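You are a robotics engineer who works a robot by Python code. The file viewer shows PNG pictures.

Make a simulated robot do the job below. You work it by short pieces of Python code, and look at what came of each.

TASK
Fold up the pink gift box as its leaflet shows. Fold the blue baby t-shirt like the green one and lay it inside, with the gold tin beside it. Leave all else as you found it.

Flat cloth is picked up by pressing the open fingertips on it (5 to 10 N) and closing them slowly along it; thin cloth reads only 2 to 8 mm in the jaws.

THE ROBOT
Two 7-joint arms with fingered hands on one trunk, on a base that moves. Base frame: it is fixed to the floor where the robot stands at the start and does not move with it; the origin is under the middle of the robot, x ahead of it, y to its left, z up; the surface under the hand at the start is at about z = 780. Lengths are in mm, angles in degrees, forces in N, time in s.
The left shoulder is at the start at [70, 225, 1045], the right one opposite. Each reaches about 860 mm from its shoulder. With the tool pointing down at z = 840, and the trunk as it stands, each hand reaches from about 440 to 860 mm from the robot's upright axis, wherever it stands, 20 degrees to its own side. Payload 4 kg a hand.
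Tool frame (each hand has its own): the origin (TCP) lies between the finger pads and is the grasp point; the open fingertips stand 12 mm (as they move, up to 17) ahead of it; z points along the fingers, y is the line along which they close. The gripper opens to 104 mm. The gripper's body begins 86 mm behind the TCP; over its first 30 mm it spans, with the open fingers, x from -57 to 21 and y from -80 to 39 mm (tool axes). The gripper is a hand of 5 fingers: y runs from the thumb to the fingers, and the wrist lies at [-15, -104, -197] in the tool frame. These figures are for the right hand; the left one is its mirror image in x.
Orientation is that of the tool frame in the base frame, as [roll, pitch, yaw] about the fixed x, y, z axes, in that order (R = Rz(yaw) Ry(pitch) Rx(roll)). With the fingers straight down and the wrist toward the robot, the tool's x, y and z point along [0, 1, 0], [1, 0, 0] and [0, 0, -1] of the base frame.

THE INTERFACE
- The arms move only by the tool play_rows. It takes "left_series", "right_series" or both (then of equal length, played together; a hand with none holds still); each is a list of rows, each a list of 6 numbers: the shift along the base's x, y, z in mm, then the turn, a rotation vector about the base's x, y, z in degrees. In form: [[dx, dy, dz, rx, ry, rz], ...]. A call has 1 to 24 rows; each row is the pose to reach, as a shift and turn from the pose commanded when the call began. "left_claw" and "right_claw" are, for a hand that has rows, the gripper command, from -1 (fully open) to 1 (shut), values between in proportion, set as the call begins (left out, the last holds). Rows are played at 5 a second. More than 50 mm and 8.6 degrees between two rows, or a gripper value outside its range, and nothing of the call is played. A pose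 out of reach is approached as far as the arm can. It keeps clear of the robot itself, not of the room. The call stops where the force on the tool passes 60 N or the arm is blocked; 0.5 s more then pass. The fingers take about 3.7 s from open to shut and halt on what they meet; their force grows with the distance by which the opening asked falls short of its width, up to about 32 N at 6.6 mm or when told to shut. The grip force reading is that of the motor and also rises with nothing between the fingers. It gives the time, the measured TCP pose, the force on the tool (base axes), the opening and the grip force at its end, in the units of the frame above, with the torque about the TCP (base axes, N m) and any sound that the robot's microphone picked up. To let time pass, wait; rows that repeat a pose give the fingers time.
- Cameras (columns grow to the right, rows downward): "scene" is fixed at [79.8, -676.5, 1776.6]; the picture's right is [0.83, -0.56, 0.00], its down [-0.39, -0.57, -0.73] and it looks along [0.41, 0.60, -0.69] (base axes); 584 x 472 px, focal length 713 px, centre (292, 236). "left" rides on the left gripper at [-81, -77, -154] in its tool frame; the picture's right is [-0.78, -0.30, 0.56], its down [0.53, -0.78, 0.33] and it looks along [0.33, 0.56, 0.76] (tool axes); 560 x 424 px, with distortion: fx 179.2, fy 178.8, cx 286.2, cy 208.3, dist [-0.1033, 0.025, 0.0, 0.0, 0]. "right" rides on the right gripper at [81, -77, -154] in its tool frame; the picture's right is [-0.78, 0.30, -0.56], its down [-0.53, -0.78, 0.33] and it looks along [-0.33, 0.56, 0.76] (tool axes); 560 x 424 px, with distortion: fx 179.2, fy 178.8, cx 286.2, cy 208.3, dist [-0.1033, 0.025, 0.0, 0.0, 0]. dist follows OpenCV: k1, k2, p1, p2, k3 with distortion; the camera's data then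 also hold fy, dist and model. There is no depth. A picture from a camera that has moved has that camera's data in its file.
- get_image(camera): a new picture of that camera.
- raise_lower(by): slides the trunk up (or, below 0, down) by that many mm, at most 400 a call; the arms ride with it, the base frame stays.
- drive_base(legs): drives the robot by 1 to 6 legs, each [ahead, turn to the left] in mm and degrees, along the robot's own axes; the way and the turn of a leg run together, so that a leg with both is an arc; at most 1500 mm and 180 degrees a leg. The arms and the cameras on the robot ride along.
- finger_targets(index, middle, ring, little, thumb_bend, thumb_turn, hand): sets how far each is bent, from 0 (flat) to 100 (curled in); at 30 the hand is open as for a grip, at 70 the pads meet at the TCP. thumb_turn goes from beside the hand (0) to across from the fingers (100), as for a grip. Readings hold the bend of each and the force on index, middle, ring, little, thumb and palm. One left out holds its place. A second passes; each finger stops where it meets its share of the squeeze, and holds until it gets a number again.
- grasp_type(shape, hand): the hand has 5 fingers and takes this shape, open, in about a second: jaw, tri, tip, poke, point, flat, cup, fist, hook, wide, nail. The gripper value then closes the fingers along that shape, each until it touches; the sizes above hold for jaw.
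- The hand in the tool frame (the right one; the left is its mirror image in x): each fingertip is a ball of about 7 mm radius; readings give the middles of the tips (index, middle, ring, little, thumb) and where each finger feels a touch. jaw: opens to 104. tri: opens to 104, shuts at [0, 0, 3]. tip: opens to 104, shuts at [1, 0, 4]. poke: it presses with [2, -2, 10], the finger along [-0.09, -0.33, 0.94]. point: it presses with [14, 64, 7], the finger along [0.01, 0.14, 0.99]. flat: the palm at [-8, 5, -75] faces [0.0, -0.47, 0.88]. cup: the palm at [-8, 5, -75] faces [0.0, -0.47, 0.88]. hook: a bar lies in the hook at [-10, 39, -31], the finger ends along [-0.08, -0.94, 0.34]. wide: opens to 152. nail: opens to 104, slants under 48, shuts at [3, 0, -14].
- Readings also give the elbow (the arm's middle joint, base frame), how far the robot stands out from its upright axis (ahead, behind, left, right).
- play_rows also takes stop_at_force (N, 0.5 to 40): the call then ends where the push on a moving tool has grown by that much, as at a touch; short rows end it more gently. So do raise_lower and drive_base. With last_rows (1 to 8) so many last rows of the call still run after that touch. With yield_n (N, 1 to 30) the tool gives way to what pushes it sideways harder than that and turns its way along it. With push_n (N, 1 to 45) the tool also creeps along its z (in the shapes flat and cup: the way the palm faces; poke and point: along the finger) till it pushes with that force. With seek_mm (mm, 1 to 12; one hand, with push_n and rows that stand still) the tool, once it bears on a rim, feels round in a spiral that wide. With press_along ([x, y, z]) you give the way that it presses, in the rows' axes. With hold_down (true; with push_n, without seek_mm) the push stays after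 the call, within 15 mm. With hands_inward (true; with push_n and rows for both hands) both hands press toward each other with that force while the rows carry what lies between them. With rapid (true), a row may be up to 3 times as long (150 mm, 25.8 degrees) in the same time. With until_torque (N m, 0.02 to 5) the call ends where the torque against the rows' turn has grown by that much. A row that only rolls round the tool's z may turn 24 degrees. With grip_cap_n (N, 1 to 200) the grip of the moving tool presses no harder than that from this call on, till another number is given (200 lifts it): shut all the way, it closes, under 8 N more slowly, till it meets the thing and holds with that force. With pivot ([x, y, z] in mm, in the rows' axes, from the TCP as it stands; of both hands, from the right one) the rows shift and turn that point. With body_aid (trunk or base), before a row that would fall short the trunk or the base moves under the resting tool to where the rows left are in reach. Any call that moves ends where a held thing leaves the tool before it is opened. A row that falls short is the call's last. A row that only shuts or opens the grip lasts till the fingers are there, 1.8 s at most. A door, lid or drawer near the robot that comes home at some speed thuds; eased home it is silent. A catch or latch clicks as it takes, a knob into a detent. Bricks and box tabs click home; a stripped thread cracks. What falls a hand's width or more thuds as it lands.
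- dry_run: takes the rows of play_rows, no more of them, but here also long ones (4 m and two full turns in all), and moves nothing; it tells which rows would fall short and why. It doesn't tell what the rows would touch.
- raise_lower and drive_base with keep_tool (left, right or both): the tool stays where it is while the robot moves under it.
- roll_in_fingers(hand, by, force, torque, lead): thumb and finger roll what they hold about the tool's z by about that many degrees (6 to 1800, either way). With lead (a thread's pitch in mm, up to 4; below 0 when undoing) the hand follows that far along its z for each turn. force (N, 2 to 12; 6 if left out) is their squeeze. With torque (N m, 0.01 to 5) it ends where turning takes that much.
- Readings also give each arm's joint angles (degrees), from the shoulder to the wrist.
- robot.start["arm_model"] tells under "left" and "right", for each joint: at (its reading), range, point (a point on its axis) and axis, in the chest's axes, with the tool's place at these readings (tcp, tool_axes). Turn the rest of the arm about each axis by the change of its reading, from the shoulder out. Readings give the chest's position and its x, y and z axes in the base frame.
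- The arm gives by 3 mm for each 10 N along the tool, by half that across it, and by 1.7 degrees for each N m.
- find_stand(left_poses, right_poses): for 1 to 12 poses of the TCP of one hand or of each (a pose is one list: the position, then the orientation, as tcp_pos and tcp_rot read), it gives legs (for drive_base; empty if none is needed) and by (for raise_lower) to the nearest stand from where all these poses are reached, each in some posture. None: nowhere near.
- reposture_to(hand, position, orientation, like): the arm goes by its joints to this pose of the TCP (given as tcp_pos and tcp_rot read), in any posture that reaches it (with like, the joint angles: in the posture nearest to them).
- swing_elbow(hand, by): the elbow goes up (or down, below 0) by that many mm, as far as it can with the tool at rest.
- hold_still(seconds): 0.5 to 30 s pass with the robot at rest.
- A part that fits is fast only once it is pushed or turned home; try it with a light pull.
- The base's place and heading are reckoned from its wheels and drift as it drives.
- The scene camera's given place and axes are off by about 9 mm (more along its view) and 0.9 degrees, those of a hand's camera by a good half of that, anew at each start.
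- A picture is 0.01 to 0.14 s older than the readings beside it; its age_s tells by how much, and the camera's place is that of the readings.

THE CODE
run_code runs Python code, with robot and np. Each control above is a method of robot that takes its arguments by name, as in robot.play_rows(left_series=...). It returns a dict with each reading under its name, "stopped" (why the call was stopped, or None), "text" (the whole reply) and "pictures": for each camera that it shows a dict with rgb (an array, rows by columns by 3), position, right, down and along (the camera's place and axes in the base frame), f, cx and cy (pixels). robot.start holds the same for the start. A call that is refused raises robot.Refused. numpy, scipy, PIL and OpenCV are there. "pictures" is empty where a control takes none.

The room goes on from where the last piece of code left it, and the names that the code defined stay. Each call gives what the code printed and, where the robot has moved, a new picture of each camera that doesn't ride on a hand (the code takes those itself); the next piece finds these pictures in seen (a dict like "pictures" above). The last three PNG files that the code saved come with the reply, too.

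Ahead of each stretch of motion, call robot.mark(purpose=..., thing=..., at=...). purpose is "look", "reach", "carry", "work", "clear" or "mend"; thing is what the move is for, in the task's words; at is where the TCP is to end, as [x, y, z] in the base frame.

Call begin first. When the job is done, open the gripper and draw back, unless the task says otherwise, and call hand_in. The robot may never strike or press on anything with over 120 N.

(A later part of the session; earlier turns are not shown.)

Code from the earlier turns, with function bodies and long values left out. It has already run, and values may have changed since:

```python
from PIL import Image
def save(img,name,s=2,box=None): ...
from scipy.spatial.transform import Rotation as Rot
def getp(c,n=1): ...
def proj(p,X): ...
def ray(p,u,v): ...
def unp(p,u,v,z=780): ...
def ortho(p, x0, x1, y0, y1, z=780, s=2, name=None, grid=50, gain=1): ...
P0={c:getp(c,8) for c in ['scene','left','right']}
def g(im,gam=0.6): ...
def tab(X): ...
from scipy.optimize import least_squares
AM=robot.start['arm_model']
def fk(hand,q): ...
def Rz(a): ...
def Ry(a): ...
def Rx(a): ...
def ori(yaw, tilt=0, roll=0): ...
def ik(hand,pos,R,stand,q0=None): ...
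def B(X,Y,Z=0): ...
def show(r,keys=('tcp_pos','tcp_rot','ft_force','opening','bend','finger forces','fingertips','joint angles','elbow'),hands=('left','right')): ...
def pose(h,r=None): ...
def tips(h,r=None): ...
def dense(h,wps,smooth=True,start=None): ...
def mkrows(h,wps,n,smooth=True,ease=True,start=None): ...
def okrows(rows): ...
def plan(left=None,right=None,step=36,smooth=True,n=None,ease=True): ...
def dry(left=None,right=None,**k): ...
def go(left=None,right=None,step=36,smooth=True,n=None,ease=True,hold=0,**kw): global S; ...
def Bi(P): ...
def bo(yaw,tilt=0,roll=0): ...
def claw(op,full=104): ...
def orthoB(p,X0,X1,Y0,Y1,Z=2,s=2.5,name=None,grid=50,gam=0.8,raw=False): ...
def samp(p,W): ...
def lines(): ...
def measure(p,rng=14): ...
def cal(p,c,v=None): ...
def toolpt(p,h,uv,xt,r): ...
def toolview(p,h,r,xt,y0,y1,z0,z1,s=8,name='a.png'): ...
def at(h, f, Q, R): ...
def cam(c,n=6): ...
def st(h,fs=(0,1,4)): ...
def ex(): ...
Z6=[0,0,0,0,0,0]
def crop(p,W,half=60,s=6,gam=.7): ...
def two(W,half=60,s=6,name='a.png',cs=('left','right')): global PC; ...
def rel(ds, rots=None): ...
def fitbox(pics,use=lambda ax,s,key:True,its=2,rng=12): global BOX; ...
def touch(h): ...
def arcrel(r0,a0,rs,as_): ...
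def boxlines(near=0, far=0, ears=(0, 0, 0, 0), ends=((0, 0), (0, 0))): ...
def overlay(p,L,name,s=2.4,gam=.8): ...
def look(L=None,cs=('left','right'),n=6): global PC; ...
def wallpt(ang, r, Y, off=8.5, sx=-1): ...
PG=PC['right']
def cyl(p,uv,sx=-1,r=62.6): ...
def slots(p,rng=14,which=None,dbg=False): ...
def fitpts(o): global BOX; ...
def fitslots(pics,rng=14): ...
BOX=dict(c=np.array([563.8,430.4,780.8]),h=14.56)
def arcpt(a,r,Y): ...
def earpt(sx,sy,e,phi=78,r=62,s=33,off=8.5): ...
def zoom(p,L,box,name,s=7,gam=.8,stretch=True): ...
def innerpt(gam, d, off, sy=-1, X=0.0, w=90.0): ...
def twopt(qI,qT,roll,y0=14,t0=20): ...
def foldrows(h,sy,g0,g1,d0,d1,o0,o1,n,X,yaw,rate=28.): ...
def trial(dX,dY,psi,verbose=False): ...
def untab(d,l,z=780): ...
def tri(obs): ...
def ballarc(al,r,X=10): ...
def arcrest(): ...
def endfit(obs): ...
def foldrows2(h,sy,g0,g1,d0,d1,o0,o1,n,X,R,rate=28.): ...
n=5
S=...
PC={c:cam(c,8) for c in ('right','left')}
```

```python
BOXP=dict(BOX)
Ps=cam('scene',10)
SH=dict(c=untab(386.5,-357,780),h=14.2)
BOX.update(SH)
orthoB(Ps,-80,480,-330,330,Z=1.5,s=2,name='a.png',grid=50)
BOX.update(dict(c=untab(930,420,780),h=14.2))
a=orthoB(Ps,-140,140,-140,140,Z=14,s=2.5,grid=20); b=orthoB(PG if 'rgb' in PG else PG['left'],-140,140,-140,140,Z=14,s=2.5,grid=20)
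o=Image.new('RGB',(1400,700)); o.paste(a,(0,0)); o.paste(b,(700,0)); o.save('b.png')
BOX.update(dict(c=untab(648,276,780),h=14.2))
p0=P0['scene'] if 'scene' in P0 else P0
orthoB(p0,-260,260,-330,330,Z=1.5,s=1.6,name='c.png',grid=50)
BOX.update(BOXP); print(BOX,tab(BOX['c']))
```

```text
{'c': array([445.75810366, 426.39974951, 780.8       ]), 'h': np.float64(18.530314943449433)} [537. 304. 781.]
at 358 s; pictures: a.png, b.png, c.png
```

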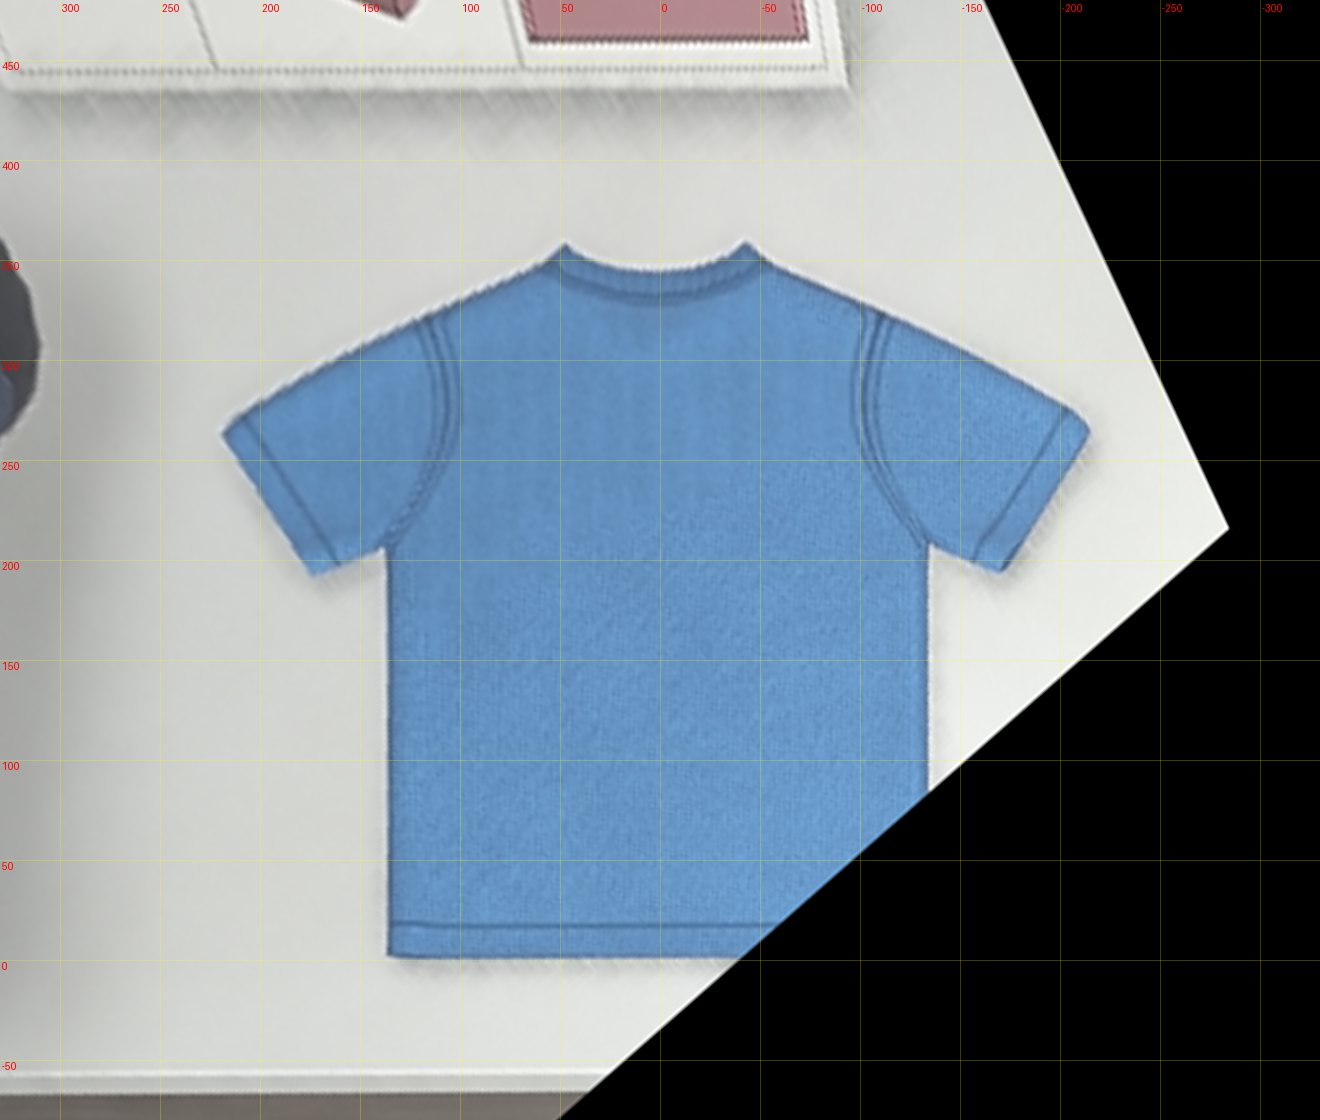

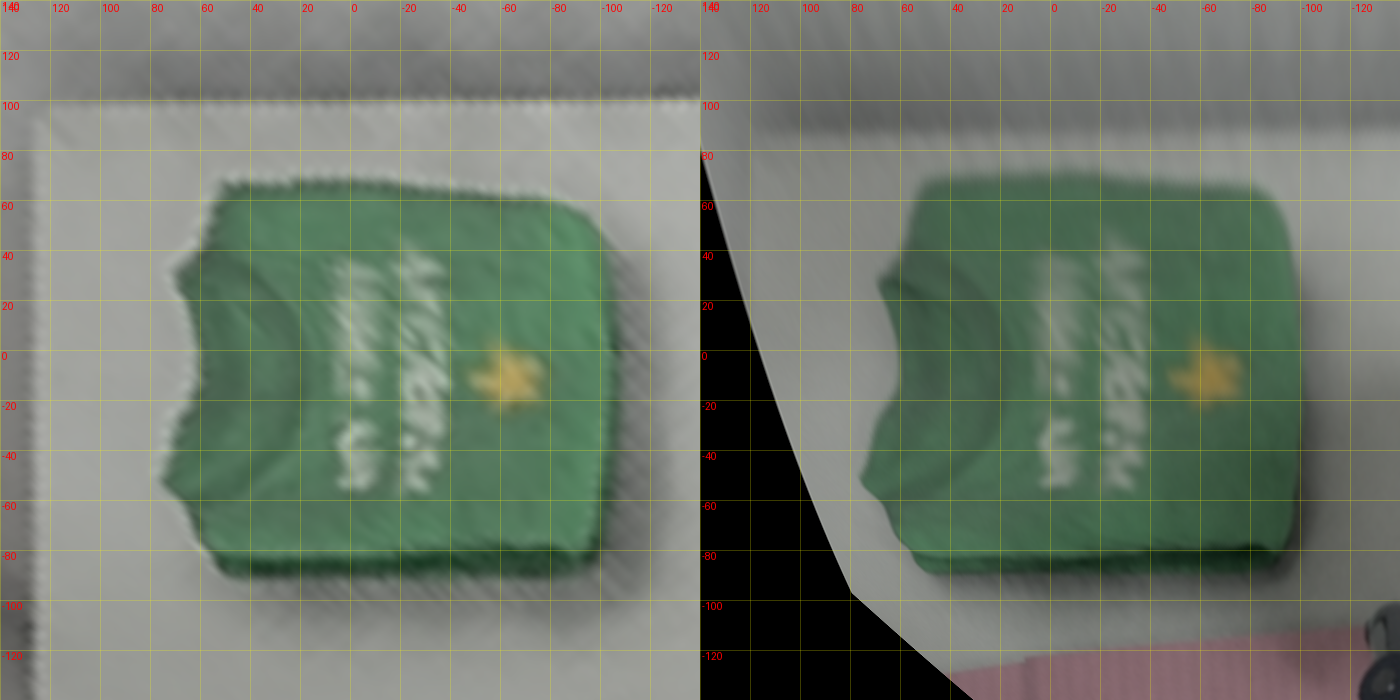

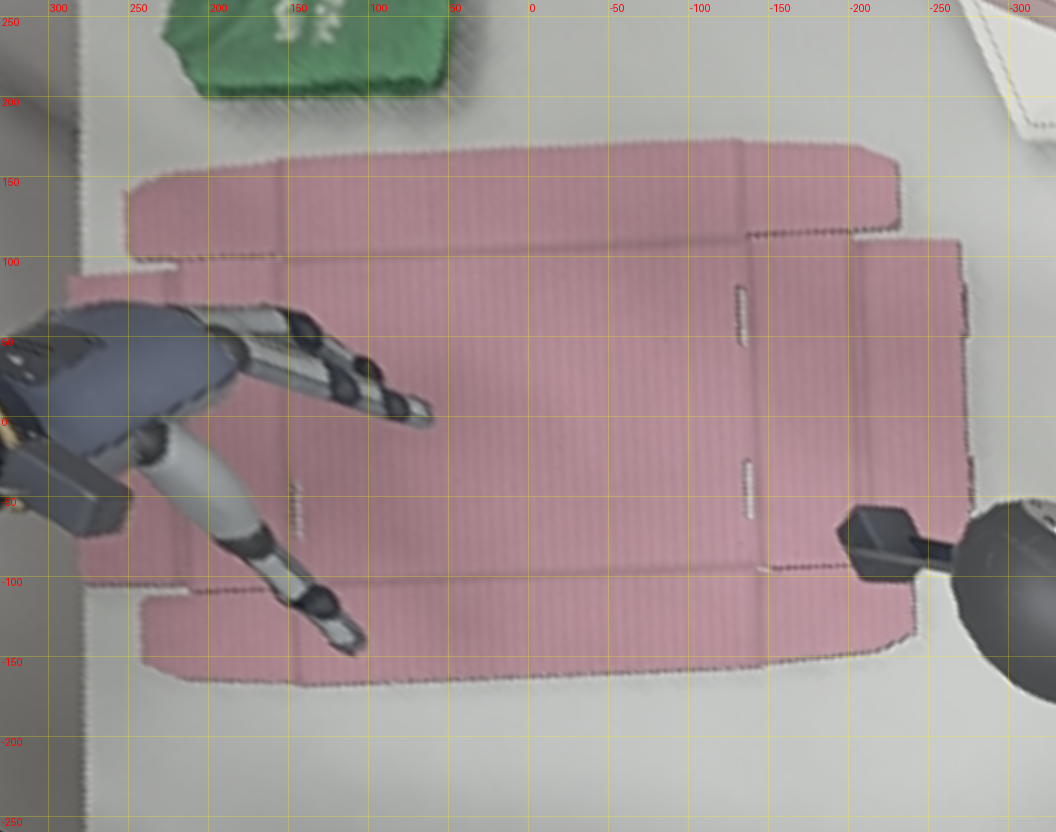

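```python
SH=dict(c=untab(387.5,-355.5,780),h=14.2)
BOX.update(SH)
def chk(h,keys,stand_,q0):
    q=np.array(q0,float); lo,hi=np.array(AM[h]['range']).T; out=[]
    for nm,p,R in keys:
        e,q,pts=ik(h,p,R,stand_,q); m=np.minimum(q-lo,hi-q); out.append(f"{nm}:e{e:.0f} m{m.min():.0f}(j{m.argmin()+1}) r{np.linalg.norm(pts[5]-pts[1]):.0f} ez{pts[3][2]:.0f}")
    return ' | '.join(out)
qL=[40,35,-35,95,75,-85,-50]
for d0 in (20,45,70):
  for zc in (1073,1133):
    s_=(*untab(d0,-355.5)[:2],14.2,zc)
    print(d0,zc)
    print('  sleeve',chk('left',[('a',B(258,200,10),bo(-90)),('b',B(258,74,130),bo(-90)),('c',B(258,-60,15),bo(-90)),('d',B(258,-90,15),bo(-90))],s_,qL))
    print('  hem   ',chk('left',[('a',B(25,-118,10),bo(-90)),('b',B(25,-74,55),bo(-90)),('c',B(25,-10,15),bo(-90))],s_,qL))
    print('  half  ',chk('left',[('a',B(15,55,10),bo(-28,0,-12)),('b',B(178,55,160),bo(-28,0,-12)),('c',B(340,55,20),bo(-28,0,-12)),('t',B(190,0,15),bo(0))],s_,qL))
BOX.update(BOXP)
```

```text
20 1073
  sleeve a:e0 m22(j6) r583 ez931 | b:e0 m18(j6) r574 ez980 | c:e0 m21(j2) r604 ez949 | d:e0 m17(j2) r614 ez959
  hem    a:e0 m27(j2) r422 ez833 | b:e0 m21(j6) r392 ez846 | c:e0 m24(j6) r371 ez827
  half   a:e0 m7(j4) r273 ez762 | b:e0 m6(j6) r420 ez876 | c:e0 m26(j2) r582 ez904 | t:e0 m15(j6) r444 ez816
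20 1133
  sleeve a:e0 m27(j6) r594 ez973 | b:e0 m22(j6) r573 ez1009 | c:e0 m19(j2) r615 ez990 | d:e0 m15(j2) r624 ez1004
  hem    a:e0 m32(j2) r438 ez889 | b:e0 m33(j6) r402 ez903 | c:e0 m31(j4) r388 ez894
  half   a:e0 m12(j4) r299 ez824 | b:e0 m15(j6) r416 ez907 | c:e0 m26(j2) r594 ez950 | t:e0 m23(j2) r459 ez858
45 1073
  sleeve a:e0 m21(j6) r558 ez916 | b:e0 m17(j6) r549 ez964 | c:e0 m24(j2) r580 ez928 | d:e0 m20(j2) r590 ez936
  hem    a:e0 m27(j6) r402 ez829 | b:e0 m21(j6) r370 ez842 | c:e0 m23(j4) r348 ez826
  half   a:e1 m3(j4) r252 ez762 | b:e0 m3(j6) r395 ez868 | c:e0 m28(j2) r557 ez883 | t:e0 m12(j6) r423 ez806
45 1133
  sleeve a:e0 m27(j6) r570 ez957 | b:e0 m22(j6) r548 ez993 | c:e0 m23(j2) r592 ez966 | d:e0 m19(j2) r602 ez975
  hem    a:e0 m29(j2) r419 ez865 | b:e0 m27(j6) r382 ez876 | c:e0 m27(j4) r367 ez869
  half   a:e0 m8(j4) r279 ez818 | b:e0 m11(j6) r391 ez893 | c:e0 m27(j2) r570 ez925 | t:e0 m21(j2) r438 ez845
70 1073
  sleeve a:e0 m22(j6) r534 ez905 | b:e0 m17(j6) r524 ez951 | c:e0 m27(j2) r557 ez912 | d:e0 m23(j2) r567 ez918
  hem    a:e0 m28(j6) r383 ez830 | b:e0 m22(j6) r350 ez845 | c:e0 m18(j4) r326 ez831
  half   a:e18 m3(j4) r252 ez908 | b:e0 m27(j4) r371 ez985 | c:e0 m47(j2) r533 ez944 | t:e0 m15(j6) r402 ez896
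70 1133
  sleeve a:e0 m27(j6) r547 ez946 | b:e0 m22(j6) r523 ez981 | c:e0 m26(j2) r569 ez949 | d:e0 m22(j2) r579 ez955
  hem    a:e0 m31(j2) r401 ez863 | b:e0 m25(j4) r362 ez875 | c:e0 m22(j4) r346 ez870
  half   a:e0 m4(j4) r259 ez826 | b:e0 m11(j6) r367 ez891 | c:e0 m31(j2) r546 ez910 | t:e0 m19(j6) r418 ez838
at 358 s; pictures: none, as the robot has not moved
```

```python
BOX.update(BOXP)
pl,Rl=pose('left'); pr,Rr=pose('right')
cN=untab(642,270,780.8); dl=cN-BOX['c']
def RB(x,y,z):
    X,Y,h=S['robot x, y, heading']; return np.array([X,Y,0])+Rz(h)@np.array([x,y,z])
hd=S['robot x, y, heading'][2]
tr=RB(372,105,925); Rt=ori(hd+90); rv=np.degrees(Rot.from_matrix(Rt@Rr.T).as_rotvec())
n=13; L=[];Rw=[]
for k in range(1,n+1):
    f=np.clip((k-4)/(n-4),0,1); f=f*f*(3-2*f); u=min(1,k/6); u=u*u*(3-2*u)
    L.append(np.r_[dl[:2]*f,2.2*min(1,k/4),0,0,0]); d=(tr-pr)*f; d[2]=(tr[2]-pr[2]+10)*u; Rw.append(np.r_[d,rv*f])
L=np.round(L,2).tolist(); Rw=np.round(Rw,2).tolist()
print(robot.dry_run(left_series=L,right_series=Rw)['text'][:300])
robot.mark(purpose='carry',thing='pink gift box',at=(pl+dl).tolist())
S=robot.play_rows(left_series=L,right_series=Rw,left_claw=1,grip_cap_n=10); ex()
BOX['c']=cN; st('left'); st('right')
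robot.mark(purpose='clear',thing='pink gift box',at=B(-10,146,140).tolist())
S=robot.play_rows(left_series=rel([(0,0,0.5),(0,0,1),(0,0,3)]),left_claw=claw(44),grip_cap_n=200); ex()
go(left=[(B(-10,146,75),bo(-90,-3)),(B(0,142,140),bo(-84,0))],step=24); ex(); st('left')
print(S['left_elbow'],S['right_elbow'],S['stands out'])
look(boxlines(90,90,(90,90,90,90),((90,180),(90,180))))
```

```text
every row is in reach
left fingertips at the last pose, as now bent (base frame): [[497.0, 545.0, 792.0], [514.0, 549.0, 792.0], [530.0, 554.0, 795.0], [543.0, 558.0, 809.0], [497.0, 565.0, 798.0]]
right fingertips at the last pose, as now bent (base frame): [[369.0, 396.0, 923.0], [385.0, 404.0, 92
  t 361.1 stopped: None | 
left tcpB [ -9.7 146.3  19.7] tipsB [[-15.4, 136.1, 13.7], [1.4, 136.0, 13.6], [-10.3, 155.3, 19.3]] F_B [-2.8  0.8  5.1] ff [3.5, 2.5, 2.3, 0.2, 9.2, 0.1] open 9.5
right tcpB [-173.9    9.7  146.3] tipsB [[-184.7, 37.2, 142.3], [-167.1, 39.9, 143.0], [-169.5, -19.4, 143.1]] F_B [-0.2 -1.7 -1.1] ff [0.0, 0.0, 0.0, 0.1, 0.1, 0.0] open 44.2
  t 363.6 stopped: None | 
  t 365.8 stopped: None | 
left tcpB [ -1.  141.7 138.2] tipsB [[-3.3, 112.0, 134.3], [12.8, 115.2, 134.2], [-3.9, 171.6, 135.3]] F_B [-0.9  1.5 -0.3] ff [0.1, 0.1, 0.1, 0.1, 0.0, 0.1] open 44.5
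[194.0, 611.0, 1005.0] [588.0, 20.0, 1050.9] [640.0, 270.0, 490.0, 360.0]
at 366 s; pictures: scene, a.png, b.png
```

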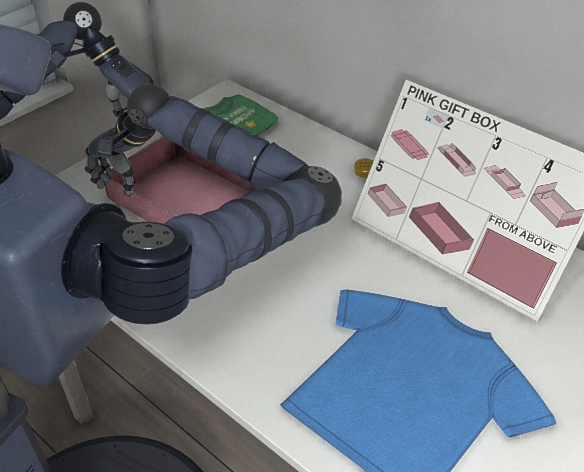

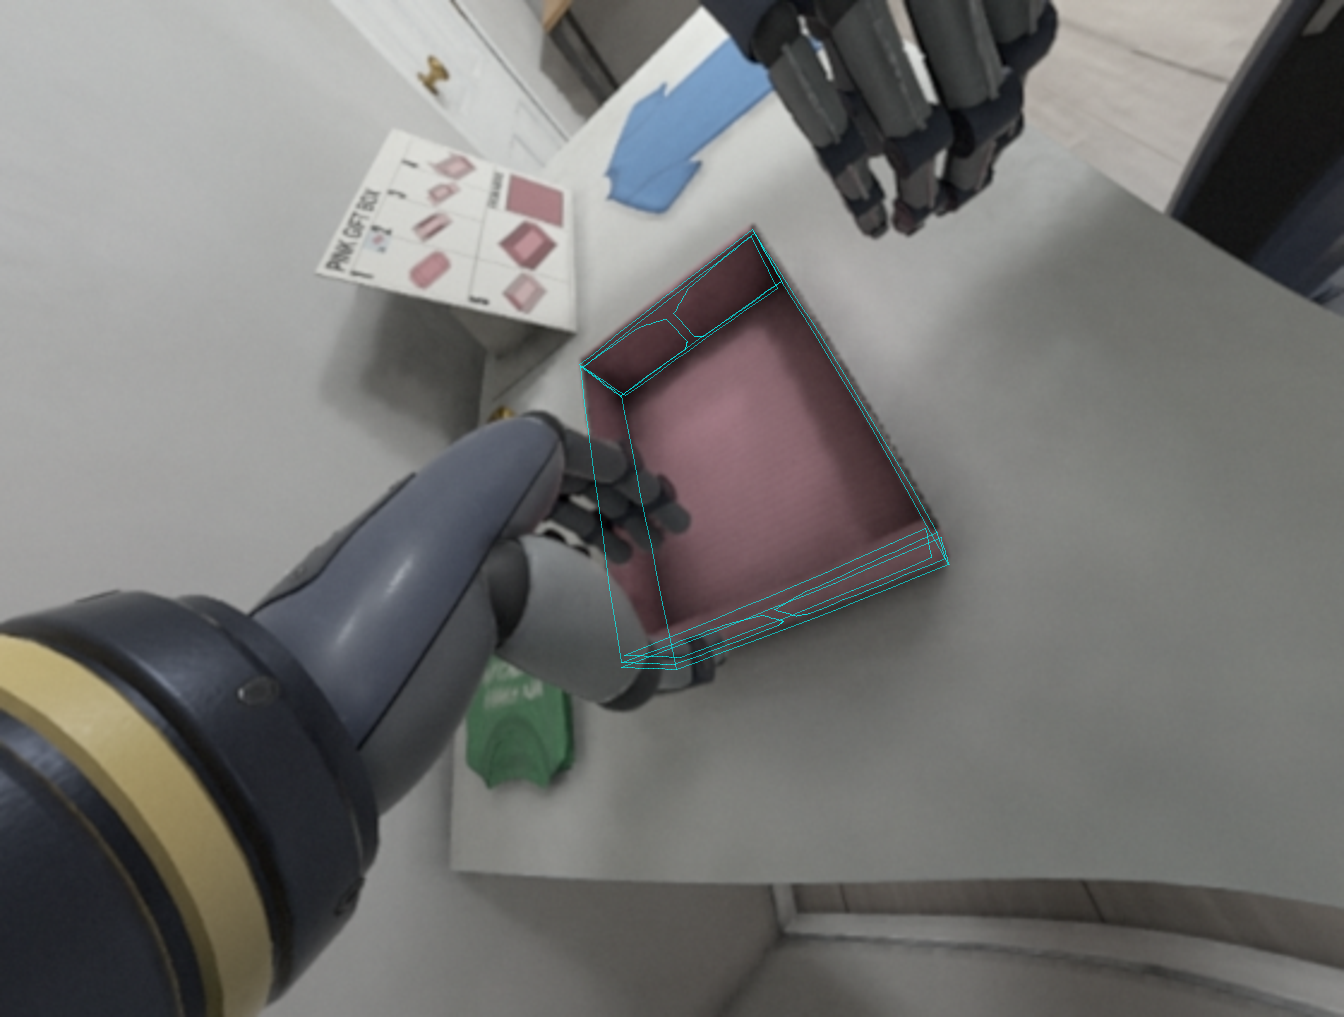

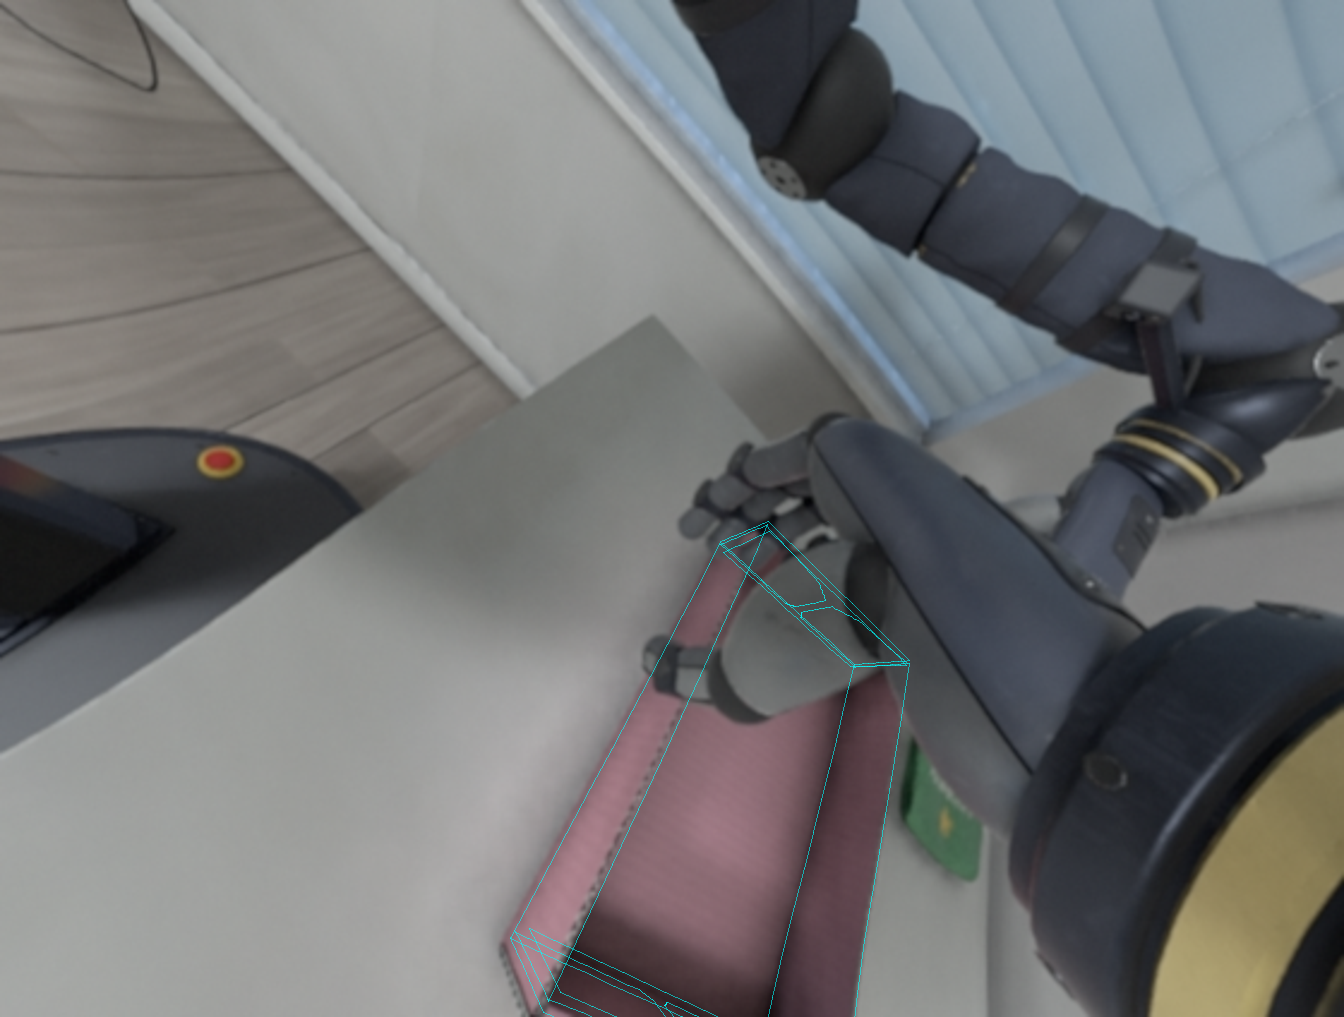

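```python
BOXP=dict(BOX)
def simlegs(legs,s=None):
    x,y,h=s or S['robot x, y, heading']; P=[]
    for L,a in legs:
        for k in range(40):
            hh=np.radians(h+a/80); x+=L/40*np.cos(hh); y+=L/40*np.sin(hh); h+=a/40; P.append((x,y,h))
    return np.array(P)
goal=untab(45,-355.5); h0=S['robot x, y, heading'][2]; hm=14.2+86
def f(v):
    e=simlegs([(v[0],hm-h0),(v[1],0),(v[0],14.2-hm)])[-1]; return e[:2]-goal[:2]
v=least_squares(f,[-60,-350]).x; legs=[[round(v[0]),round(hm-h0,1)],[round(v[1]),0],[round(v[0]),round(14.2-hm,1)]]; print(legs)
P=simlegs(legs); X,Y,h=S['robot x, y, heading']
for nm,pt in (('Lwrist',pose('left')[0]+pose('left')[1]@[15,-104,-197]),('Ltcp',pose('left')[0]),('Lelbow',np.array(S['left_elbow'])),('Relbow',np.array(S['right_elbow']))):
    q=Rz(-h)@(pt-[X,Y,0]); W=np.array([tab(np.array([a,b,0])+Rz(c)@q) for a,b,c in P]); print(nm,W.min(0),W.max(0))
robot.mark(purpose='reach',thing='blue baby t-shirt',at=untab(645,-155,920).tolist())
S=robot.drive_base(legs=legs); ex(); print(S['robot x, y, heading'],tab(np.r_[S['robot x, y, heading'][:2],0]))
BOX.update(SH); st('left'); st('right')
PC={c:cam(c,6) for c in ('left','right','scene')}
orthoB(PC['left'],-60,400,-260,260,Z=1.5,s=2.2,name='a.png',grid=50)
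orthoB(PC['right'],-60,400,-260,260,Z=1.5,s=2.2,name='b.png',grid=50)
```

```text
[[-50, 71.7], [-364, 0], [-50, -86.0]]
Lwrist [-185.  -51. 1117.] [ 631.  716. 1117.]
Ltcp [ -86. -152.  919.] [618. 651. 919.]
Lelbow [-304.   17. 1005.] [ 359.  581. 1005.]
Relbow [ 406. -658. 1051.] [ 604.  395. 1051.]
  t 375.1 stopped: None | 
[142.6, -334.0, 18.3] [  56. -359.    0.]
left tcpB [220.2 240.9 139. ] tipsB [[214.8, 211.7, 135.1], [231.2, 213.2, 135.0], [220.2, 271.0, 136.1]] F_B [-1.2  1.2  0.4] ff [0.0, 0.1, 0.1, 0.1, 0.1, 0.0] open 44.5
right tcpB [ 34.8 127.6 146. ] tipsB [[26.9, 156.1, 142.0], [44.6, 156.9, 142.6], [36.2, 98.3, 142.9]] F_B [-0.8 -2.1  0. ] ff [0.0, 0.0, 0.0, 0.0, 0.0, 0.1] open 44.2
at 375 s; pictures: scene, a.png, b.png
```

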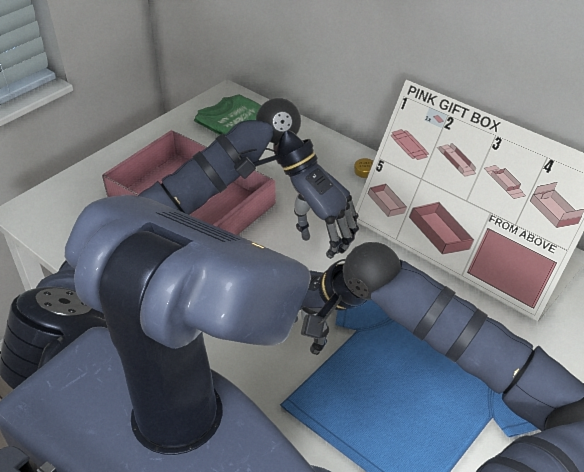

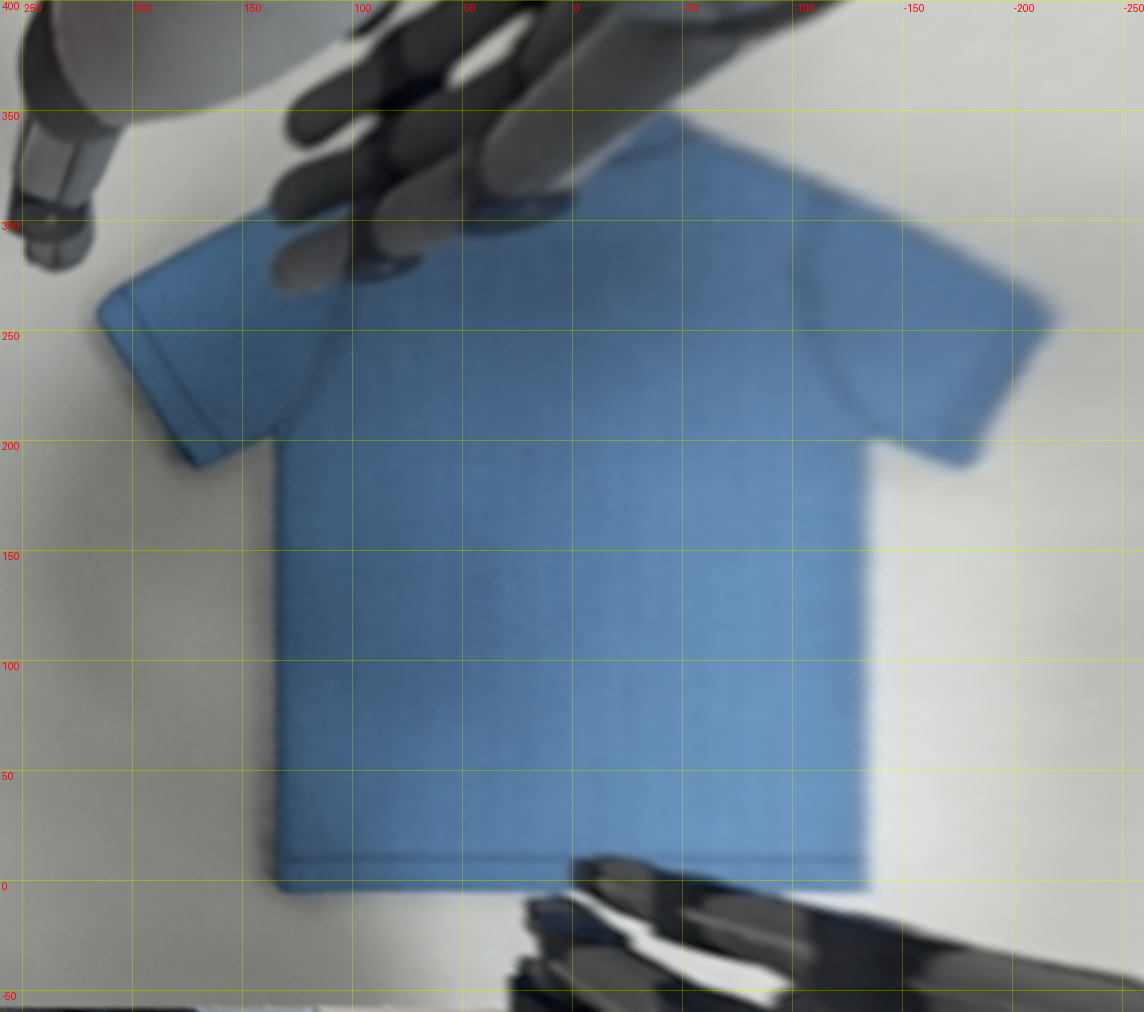

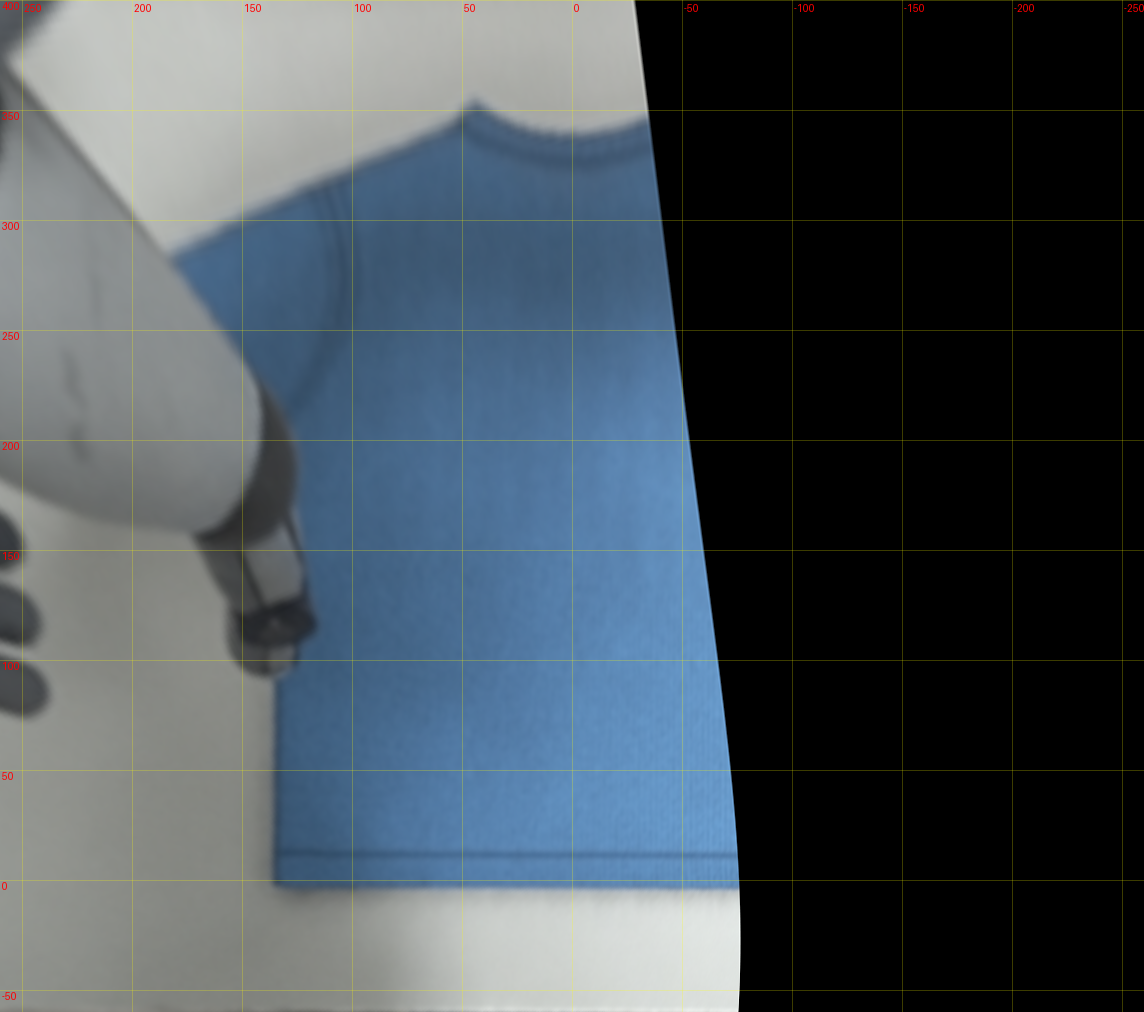

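```python
SH=dict(c=B(-4.5,0,0),h=14.2); BOX.update(SH)
wl=[(B(250,190,60),bo(-90)),(B(256,180,19),bo(-90))]; wr=[(B(22,110,60),bo(90)),(B(18,106,19),bo(90))]
dry(left=wl,right=wr,step=20)
robot.mark(purpose='reach',thing='blue baby t-shirt: left sleeve and hem',at=wl[-1][0].tolist())
go(left=wl,right=wr,step=20,left_claw=claw(34),right_claw=claw(28)); ex(); st('left',(0,1,2,4)); st('right',(0,1,2,4))
S=robot.play_rows(left_series=[Z6]*4,right_series=[Z6]*4,push_n=7); ex(); st('left',(0,1,2,4)); st('right',(0,1,2,4)); touch('left'); touch('right')
print(S['left_elbow'],S['right_elbow'])
def handzoom(name='a.png',box=(215,140,365,330),s=4,cs=('left','right'),gam=.7):
    global PC
    PC={c:cam(c,5) for c in cs}; ims=[]
    for c in cs:
        x0,y0,x1,y1=box
        if c=='right': x0,x1=572-box[2],572-box[0]
        a=g(PC[c]['rgb'][y0:y1,x0:x1],gam).astype(np.uint8); ims.append(Image.fromarray(a).resize((a.shape[1]*s,a.shape[0]*s),Image.BICUBIC))
    o=Image.new('RGB',(sum(i.width for i in ims),ims[0].height))
    for k,i in enumerate(ims): o.paste(i,(k*i.width,0))
    o.save(name)
handzoom(box=(220,150,390,330))
```

```text
dry 7 every row is in reach
left fingertips at the last pose, as now bent (base frame): [[664.0, -43.0, 796.0], [680.0, -39.0, 796.0], [696.0, -36.0, 800.0], [711.0, -33.0, 812.0], [655.0, 15.0, 797.0]]
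right fingertips at the last pose, as now bent (base frame): [[437.0, -117.0, 796.0], [453.0, -113.0, 797.0], [469.0, -108.0, 800.0], [484.0, -102.0, 812.0], [457.0, -173.0, 797.0]]
  t 377.1 stopped: None | 
left tcpB [255.  179.9  18.6] tipsB [[249.9, 156.2, 14.5], [266.0, 156.1, 14.7], [281.9, 155.2, 19.8], [255.1, 204.3, 15.6]] F_B [0.4 0.1 0.8] ff [0.0, 0.0, 0.0, 0.1, 0.1, 0.1] open 33.2
right tcpB [ 17.8 106.3  19. ] tipsB [[11.9, 126.7, 15.5], [28.8, 127.1, 14.9], [44.5, 128.2, 18.7], [17.3, 84.6, 15.1]] F_B [-0.2 -1.  -1.4] ff [0.0, 0.0, 0.1, 0.0, 0.1, 0.1] open 28.2
  t 378.0 stopped: None | 
left tcpB [255.6 179.5  13.3] tipsB [[250.5, 155.7, 9.2], [266.6, 155.7, 9.5], [282.5, 154.7, 14.7], [255.7, 203.9, 10.3]] F_B [-0.1  0.8  5.2] ff [0.0, 0.0, 0.0, 0.0, 0.1, 0.1] open 33.5
right tcpB [ 17.5 106.1  12.7] tipsB [[11.6, 126.6, 9.2], [28.5, 127.0, 8.6], [44.1, 128.1, 12.5], [17.2, 82.7, 9.2]] F_B [ 0.4 -2.5  9.2] ff [0.1, 0.0, 0.2, 0.0, 0.0, 0.0] open 28.5
[342.0, 99.0, 961.0] [570.0, -541.0, 975.0]
at 378 s; pictures: scene, a.png
```

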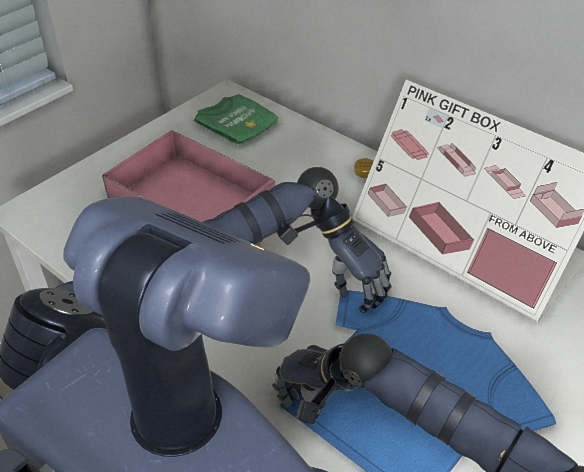

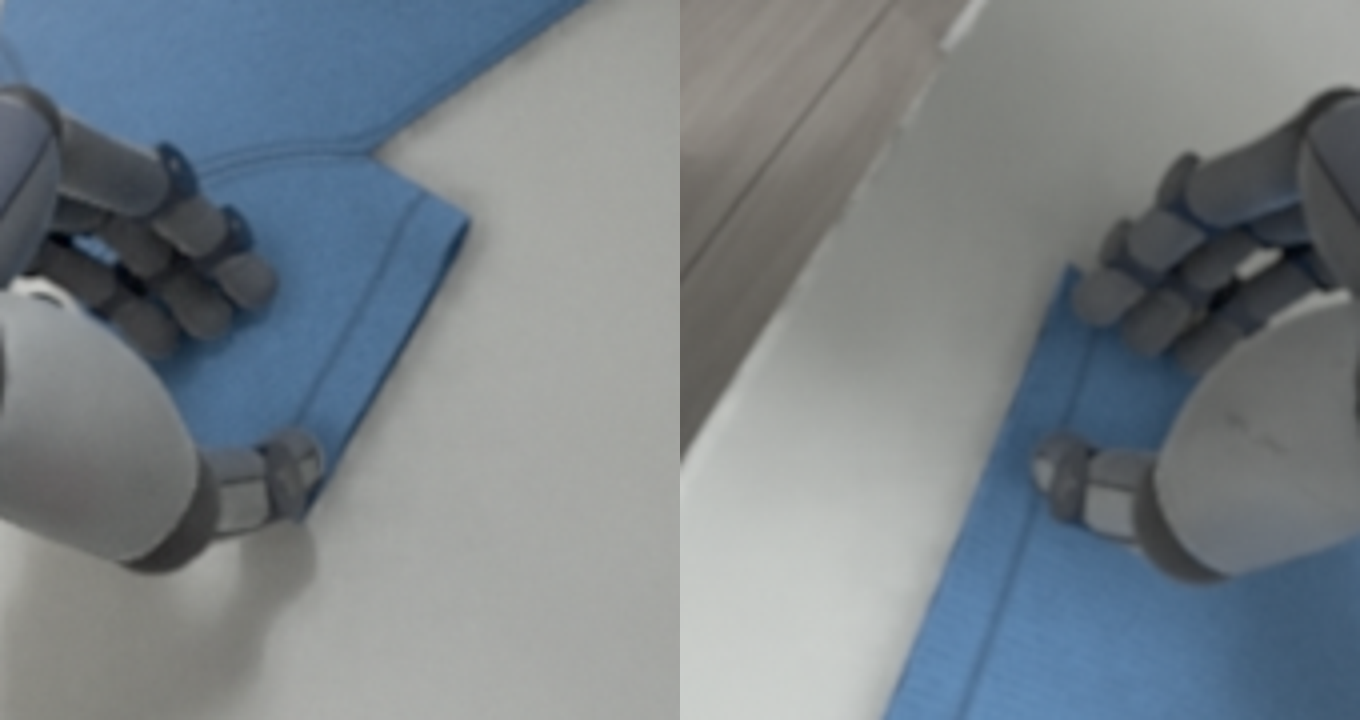

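```python
robot.mark(purpose='work',thing='blue baby t-shirt: left side',at=B(256,-20,16).tolist())
S=robot.play_rows(left_series=rel([(0,-y,0) for y in (3,6,9,12,14,14.5,14.5,14.5)]),right_series=rel([(0,-y,0) for y in (3,6,9,11.5,12,12,12,12)]),push_n=7,left_claw=1,right_claw=1,grip_cap_n=20)
ex(); st('left',(0,1,2,4)); st('right',(0,1,2,4)); print(S['left_finger_force'],S['right_finger_force'])
handzoom(box=(220,150,390,330))
```

```text
t 380.2 stopped: None | 
left tcpB [255.2 165.8  13.3] tipsB [[248.6, 162.4, 9.7], [265.8, 163.2, 9.1], [281.9, 166.1, 12.0], [256.4, 175.5, 9.4]] F_B [-2.3  2.7  7.2] ff [0.0, 0.1, 0.0, 0.1, 0.1, 0.1] open 0.0
right tcpB [17.  95.  13.8] tipsB [[12.2, 100.5, 9.0], [28.5, 98.4, 8.9], [44.0, 95.2, 12.7], [17.6, 85.9, 9.7]] F_B [0.6 0.  5.6] ff [0.0, 0.0, 0.1, 0.1, 0.0, 0.0] open 0.0
19.6 20.2
at 381 s; pictures: scene, a.png
```

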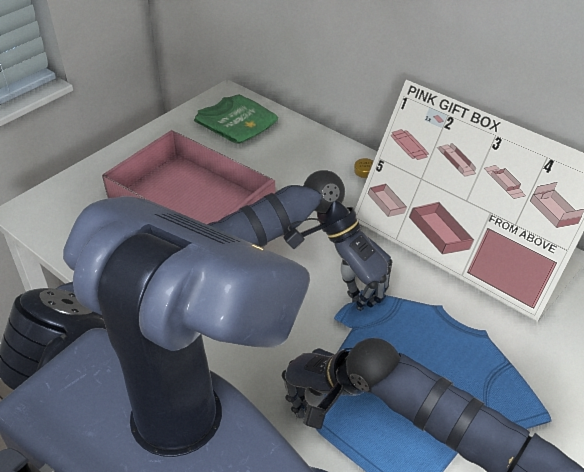

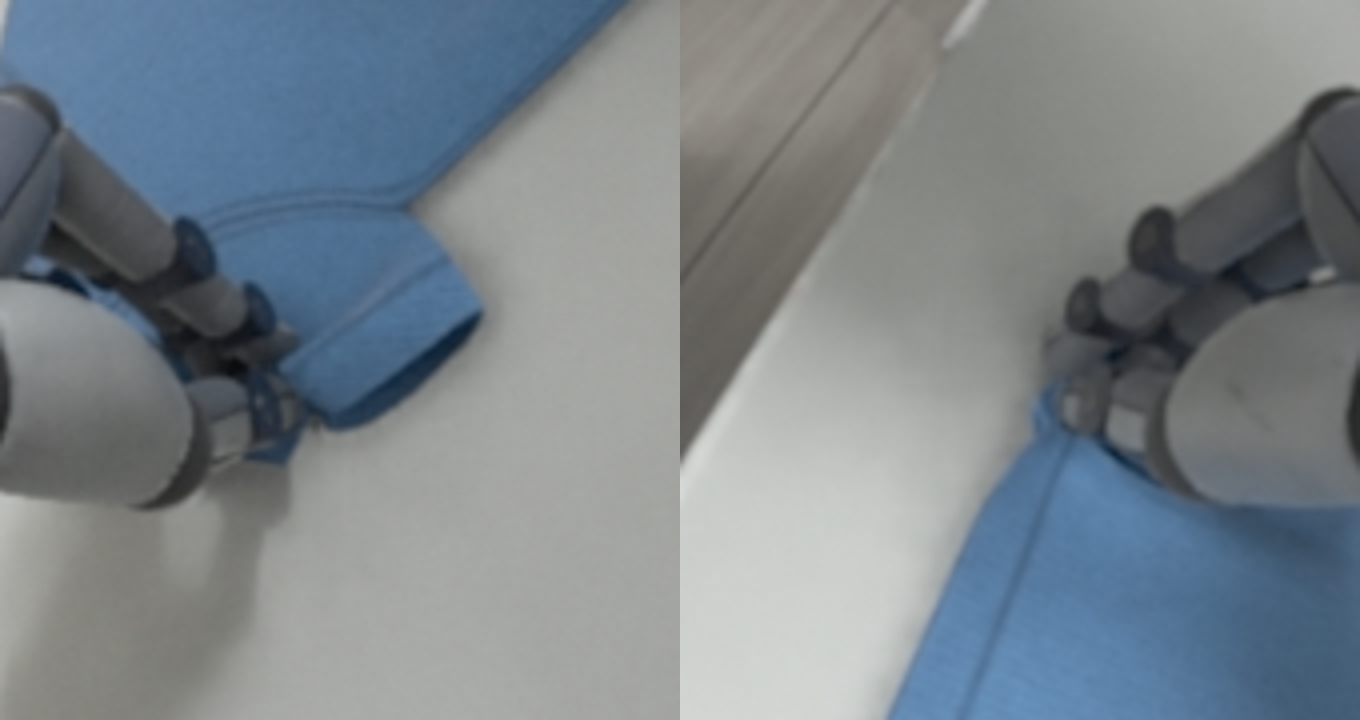

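```python
st('left',(0,1,2,4)); st('right',(0,1,2,4))
PC={c:cam(c,6) for c in ('left','right','scene')}
orthoB(PC['left'],-60,400,-260,260,Z=1.5,s=2,name='a.png',grid=50)
orthoB(PC['right'],-60,400,-260,260,Z=1.5,s=2,name='b.png',grid=50)
orthoB(PC['scene'],-60,400,-260,260,Z=1.5,s=2,name='c.png',grid=50)
```

```text
left tcpB [255.2 165.8  13.3] tipsB [[248.6, 162.4, 9.7], [265.8, 163.2, 9.1], [281.9, 166.1, 12.0], [256.4, 175.5, 9.4]] F_B [-2.3  2.7  7.2] ff [0.0, 0.1, 0.0, 0.1, 0.1, 0.1] open 0.0
right tcpB [17.  95.  13.8] tipsB [[12.2, 100.5, 9.0], [28.5, 98.4, 8.9], [44.0, 95.2, 12.7], [17.6, 85.9, 9.7]] F_B [0.6 0.  5.6] ff [0.0, 0.0, 0.1, 0.1, 0.0, 0.0] open 0.0
at 381 s; pictures: a.png, b.png, c.png
```

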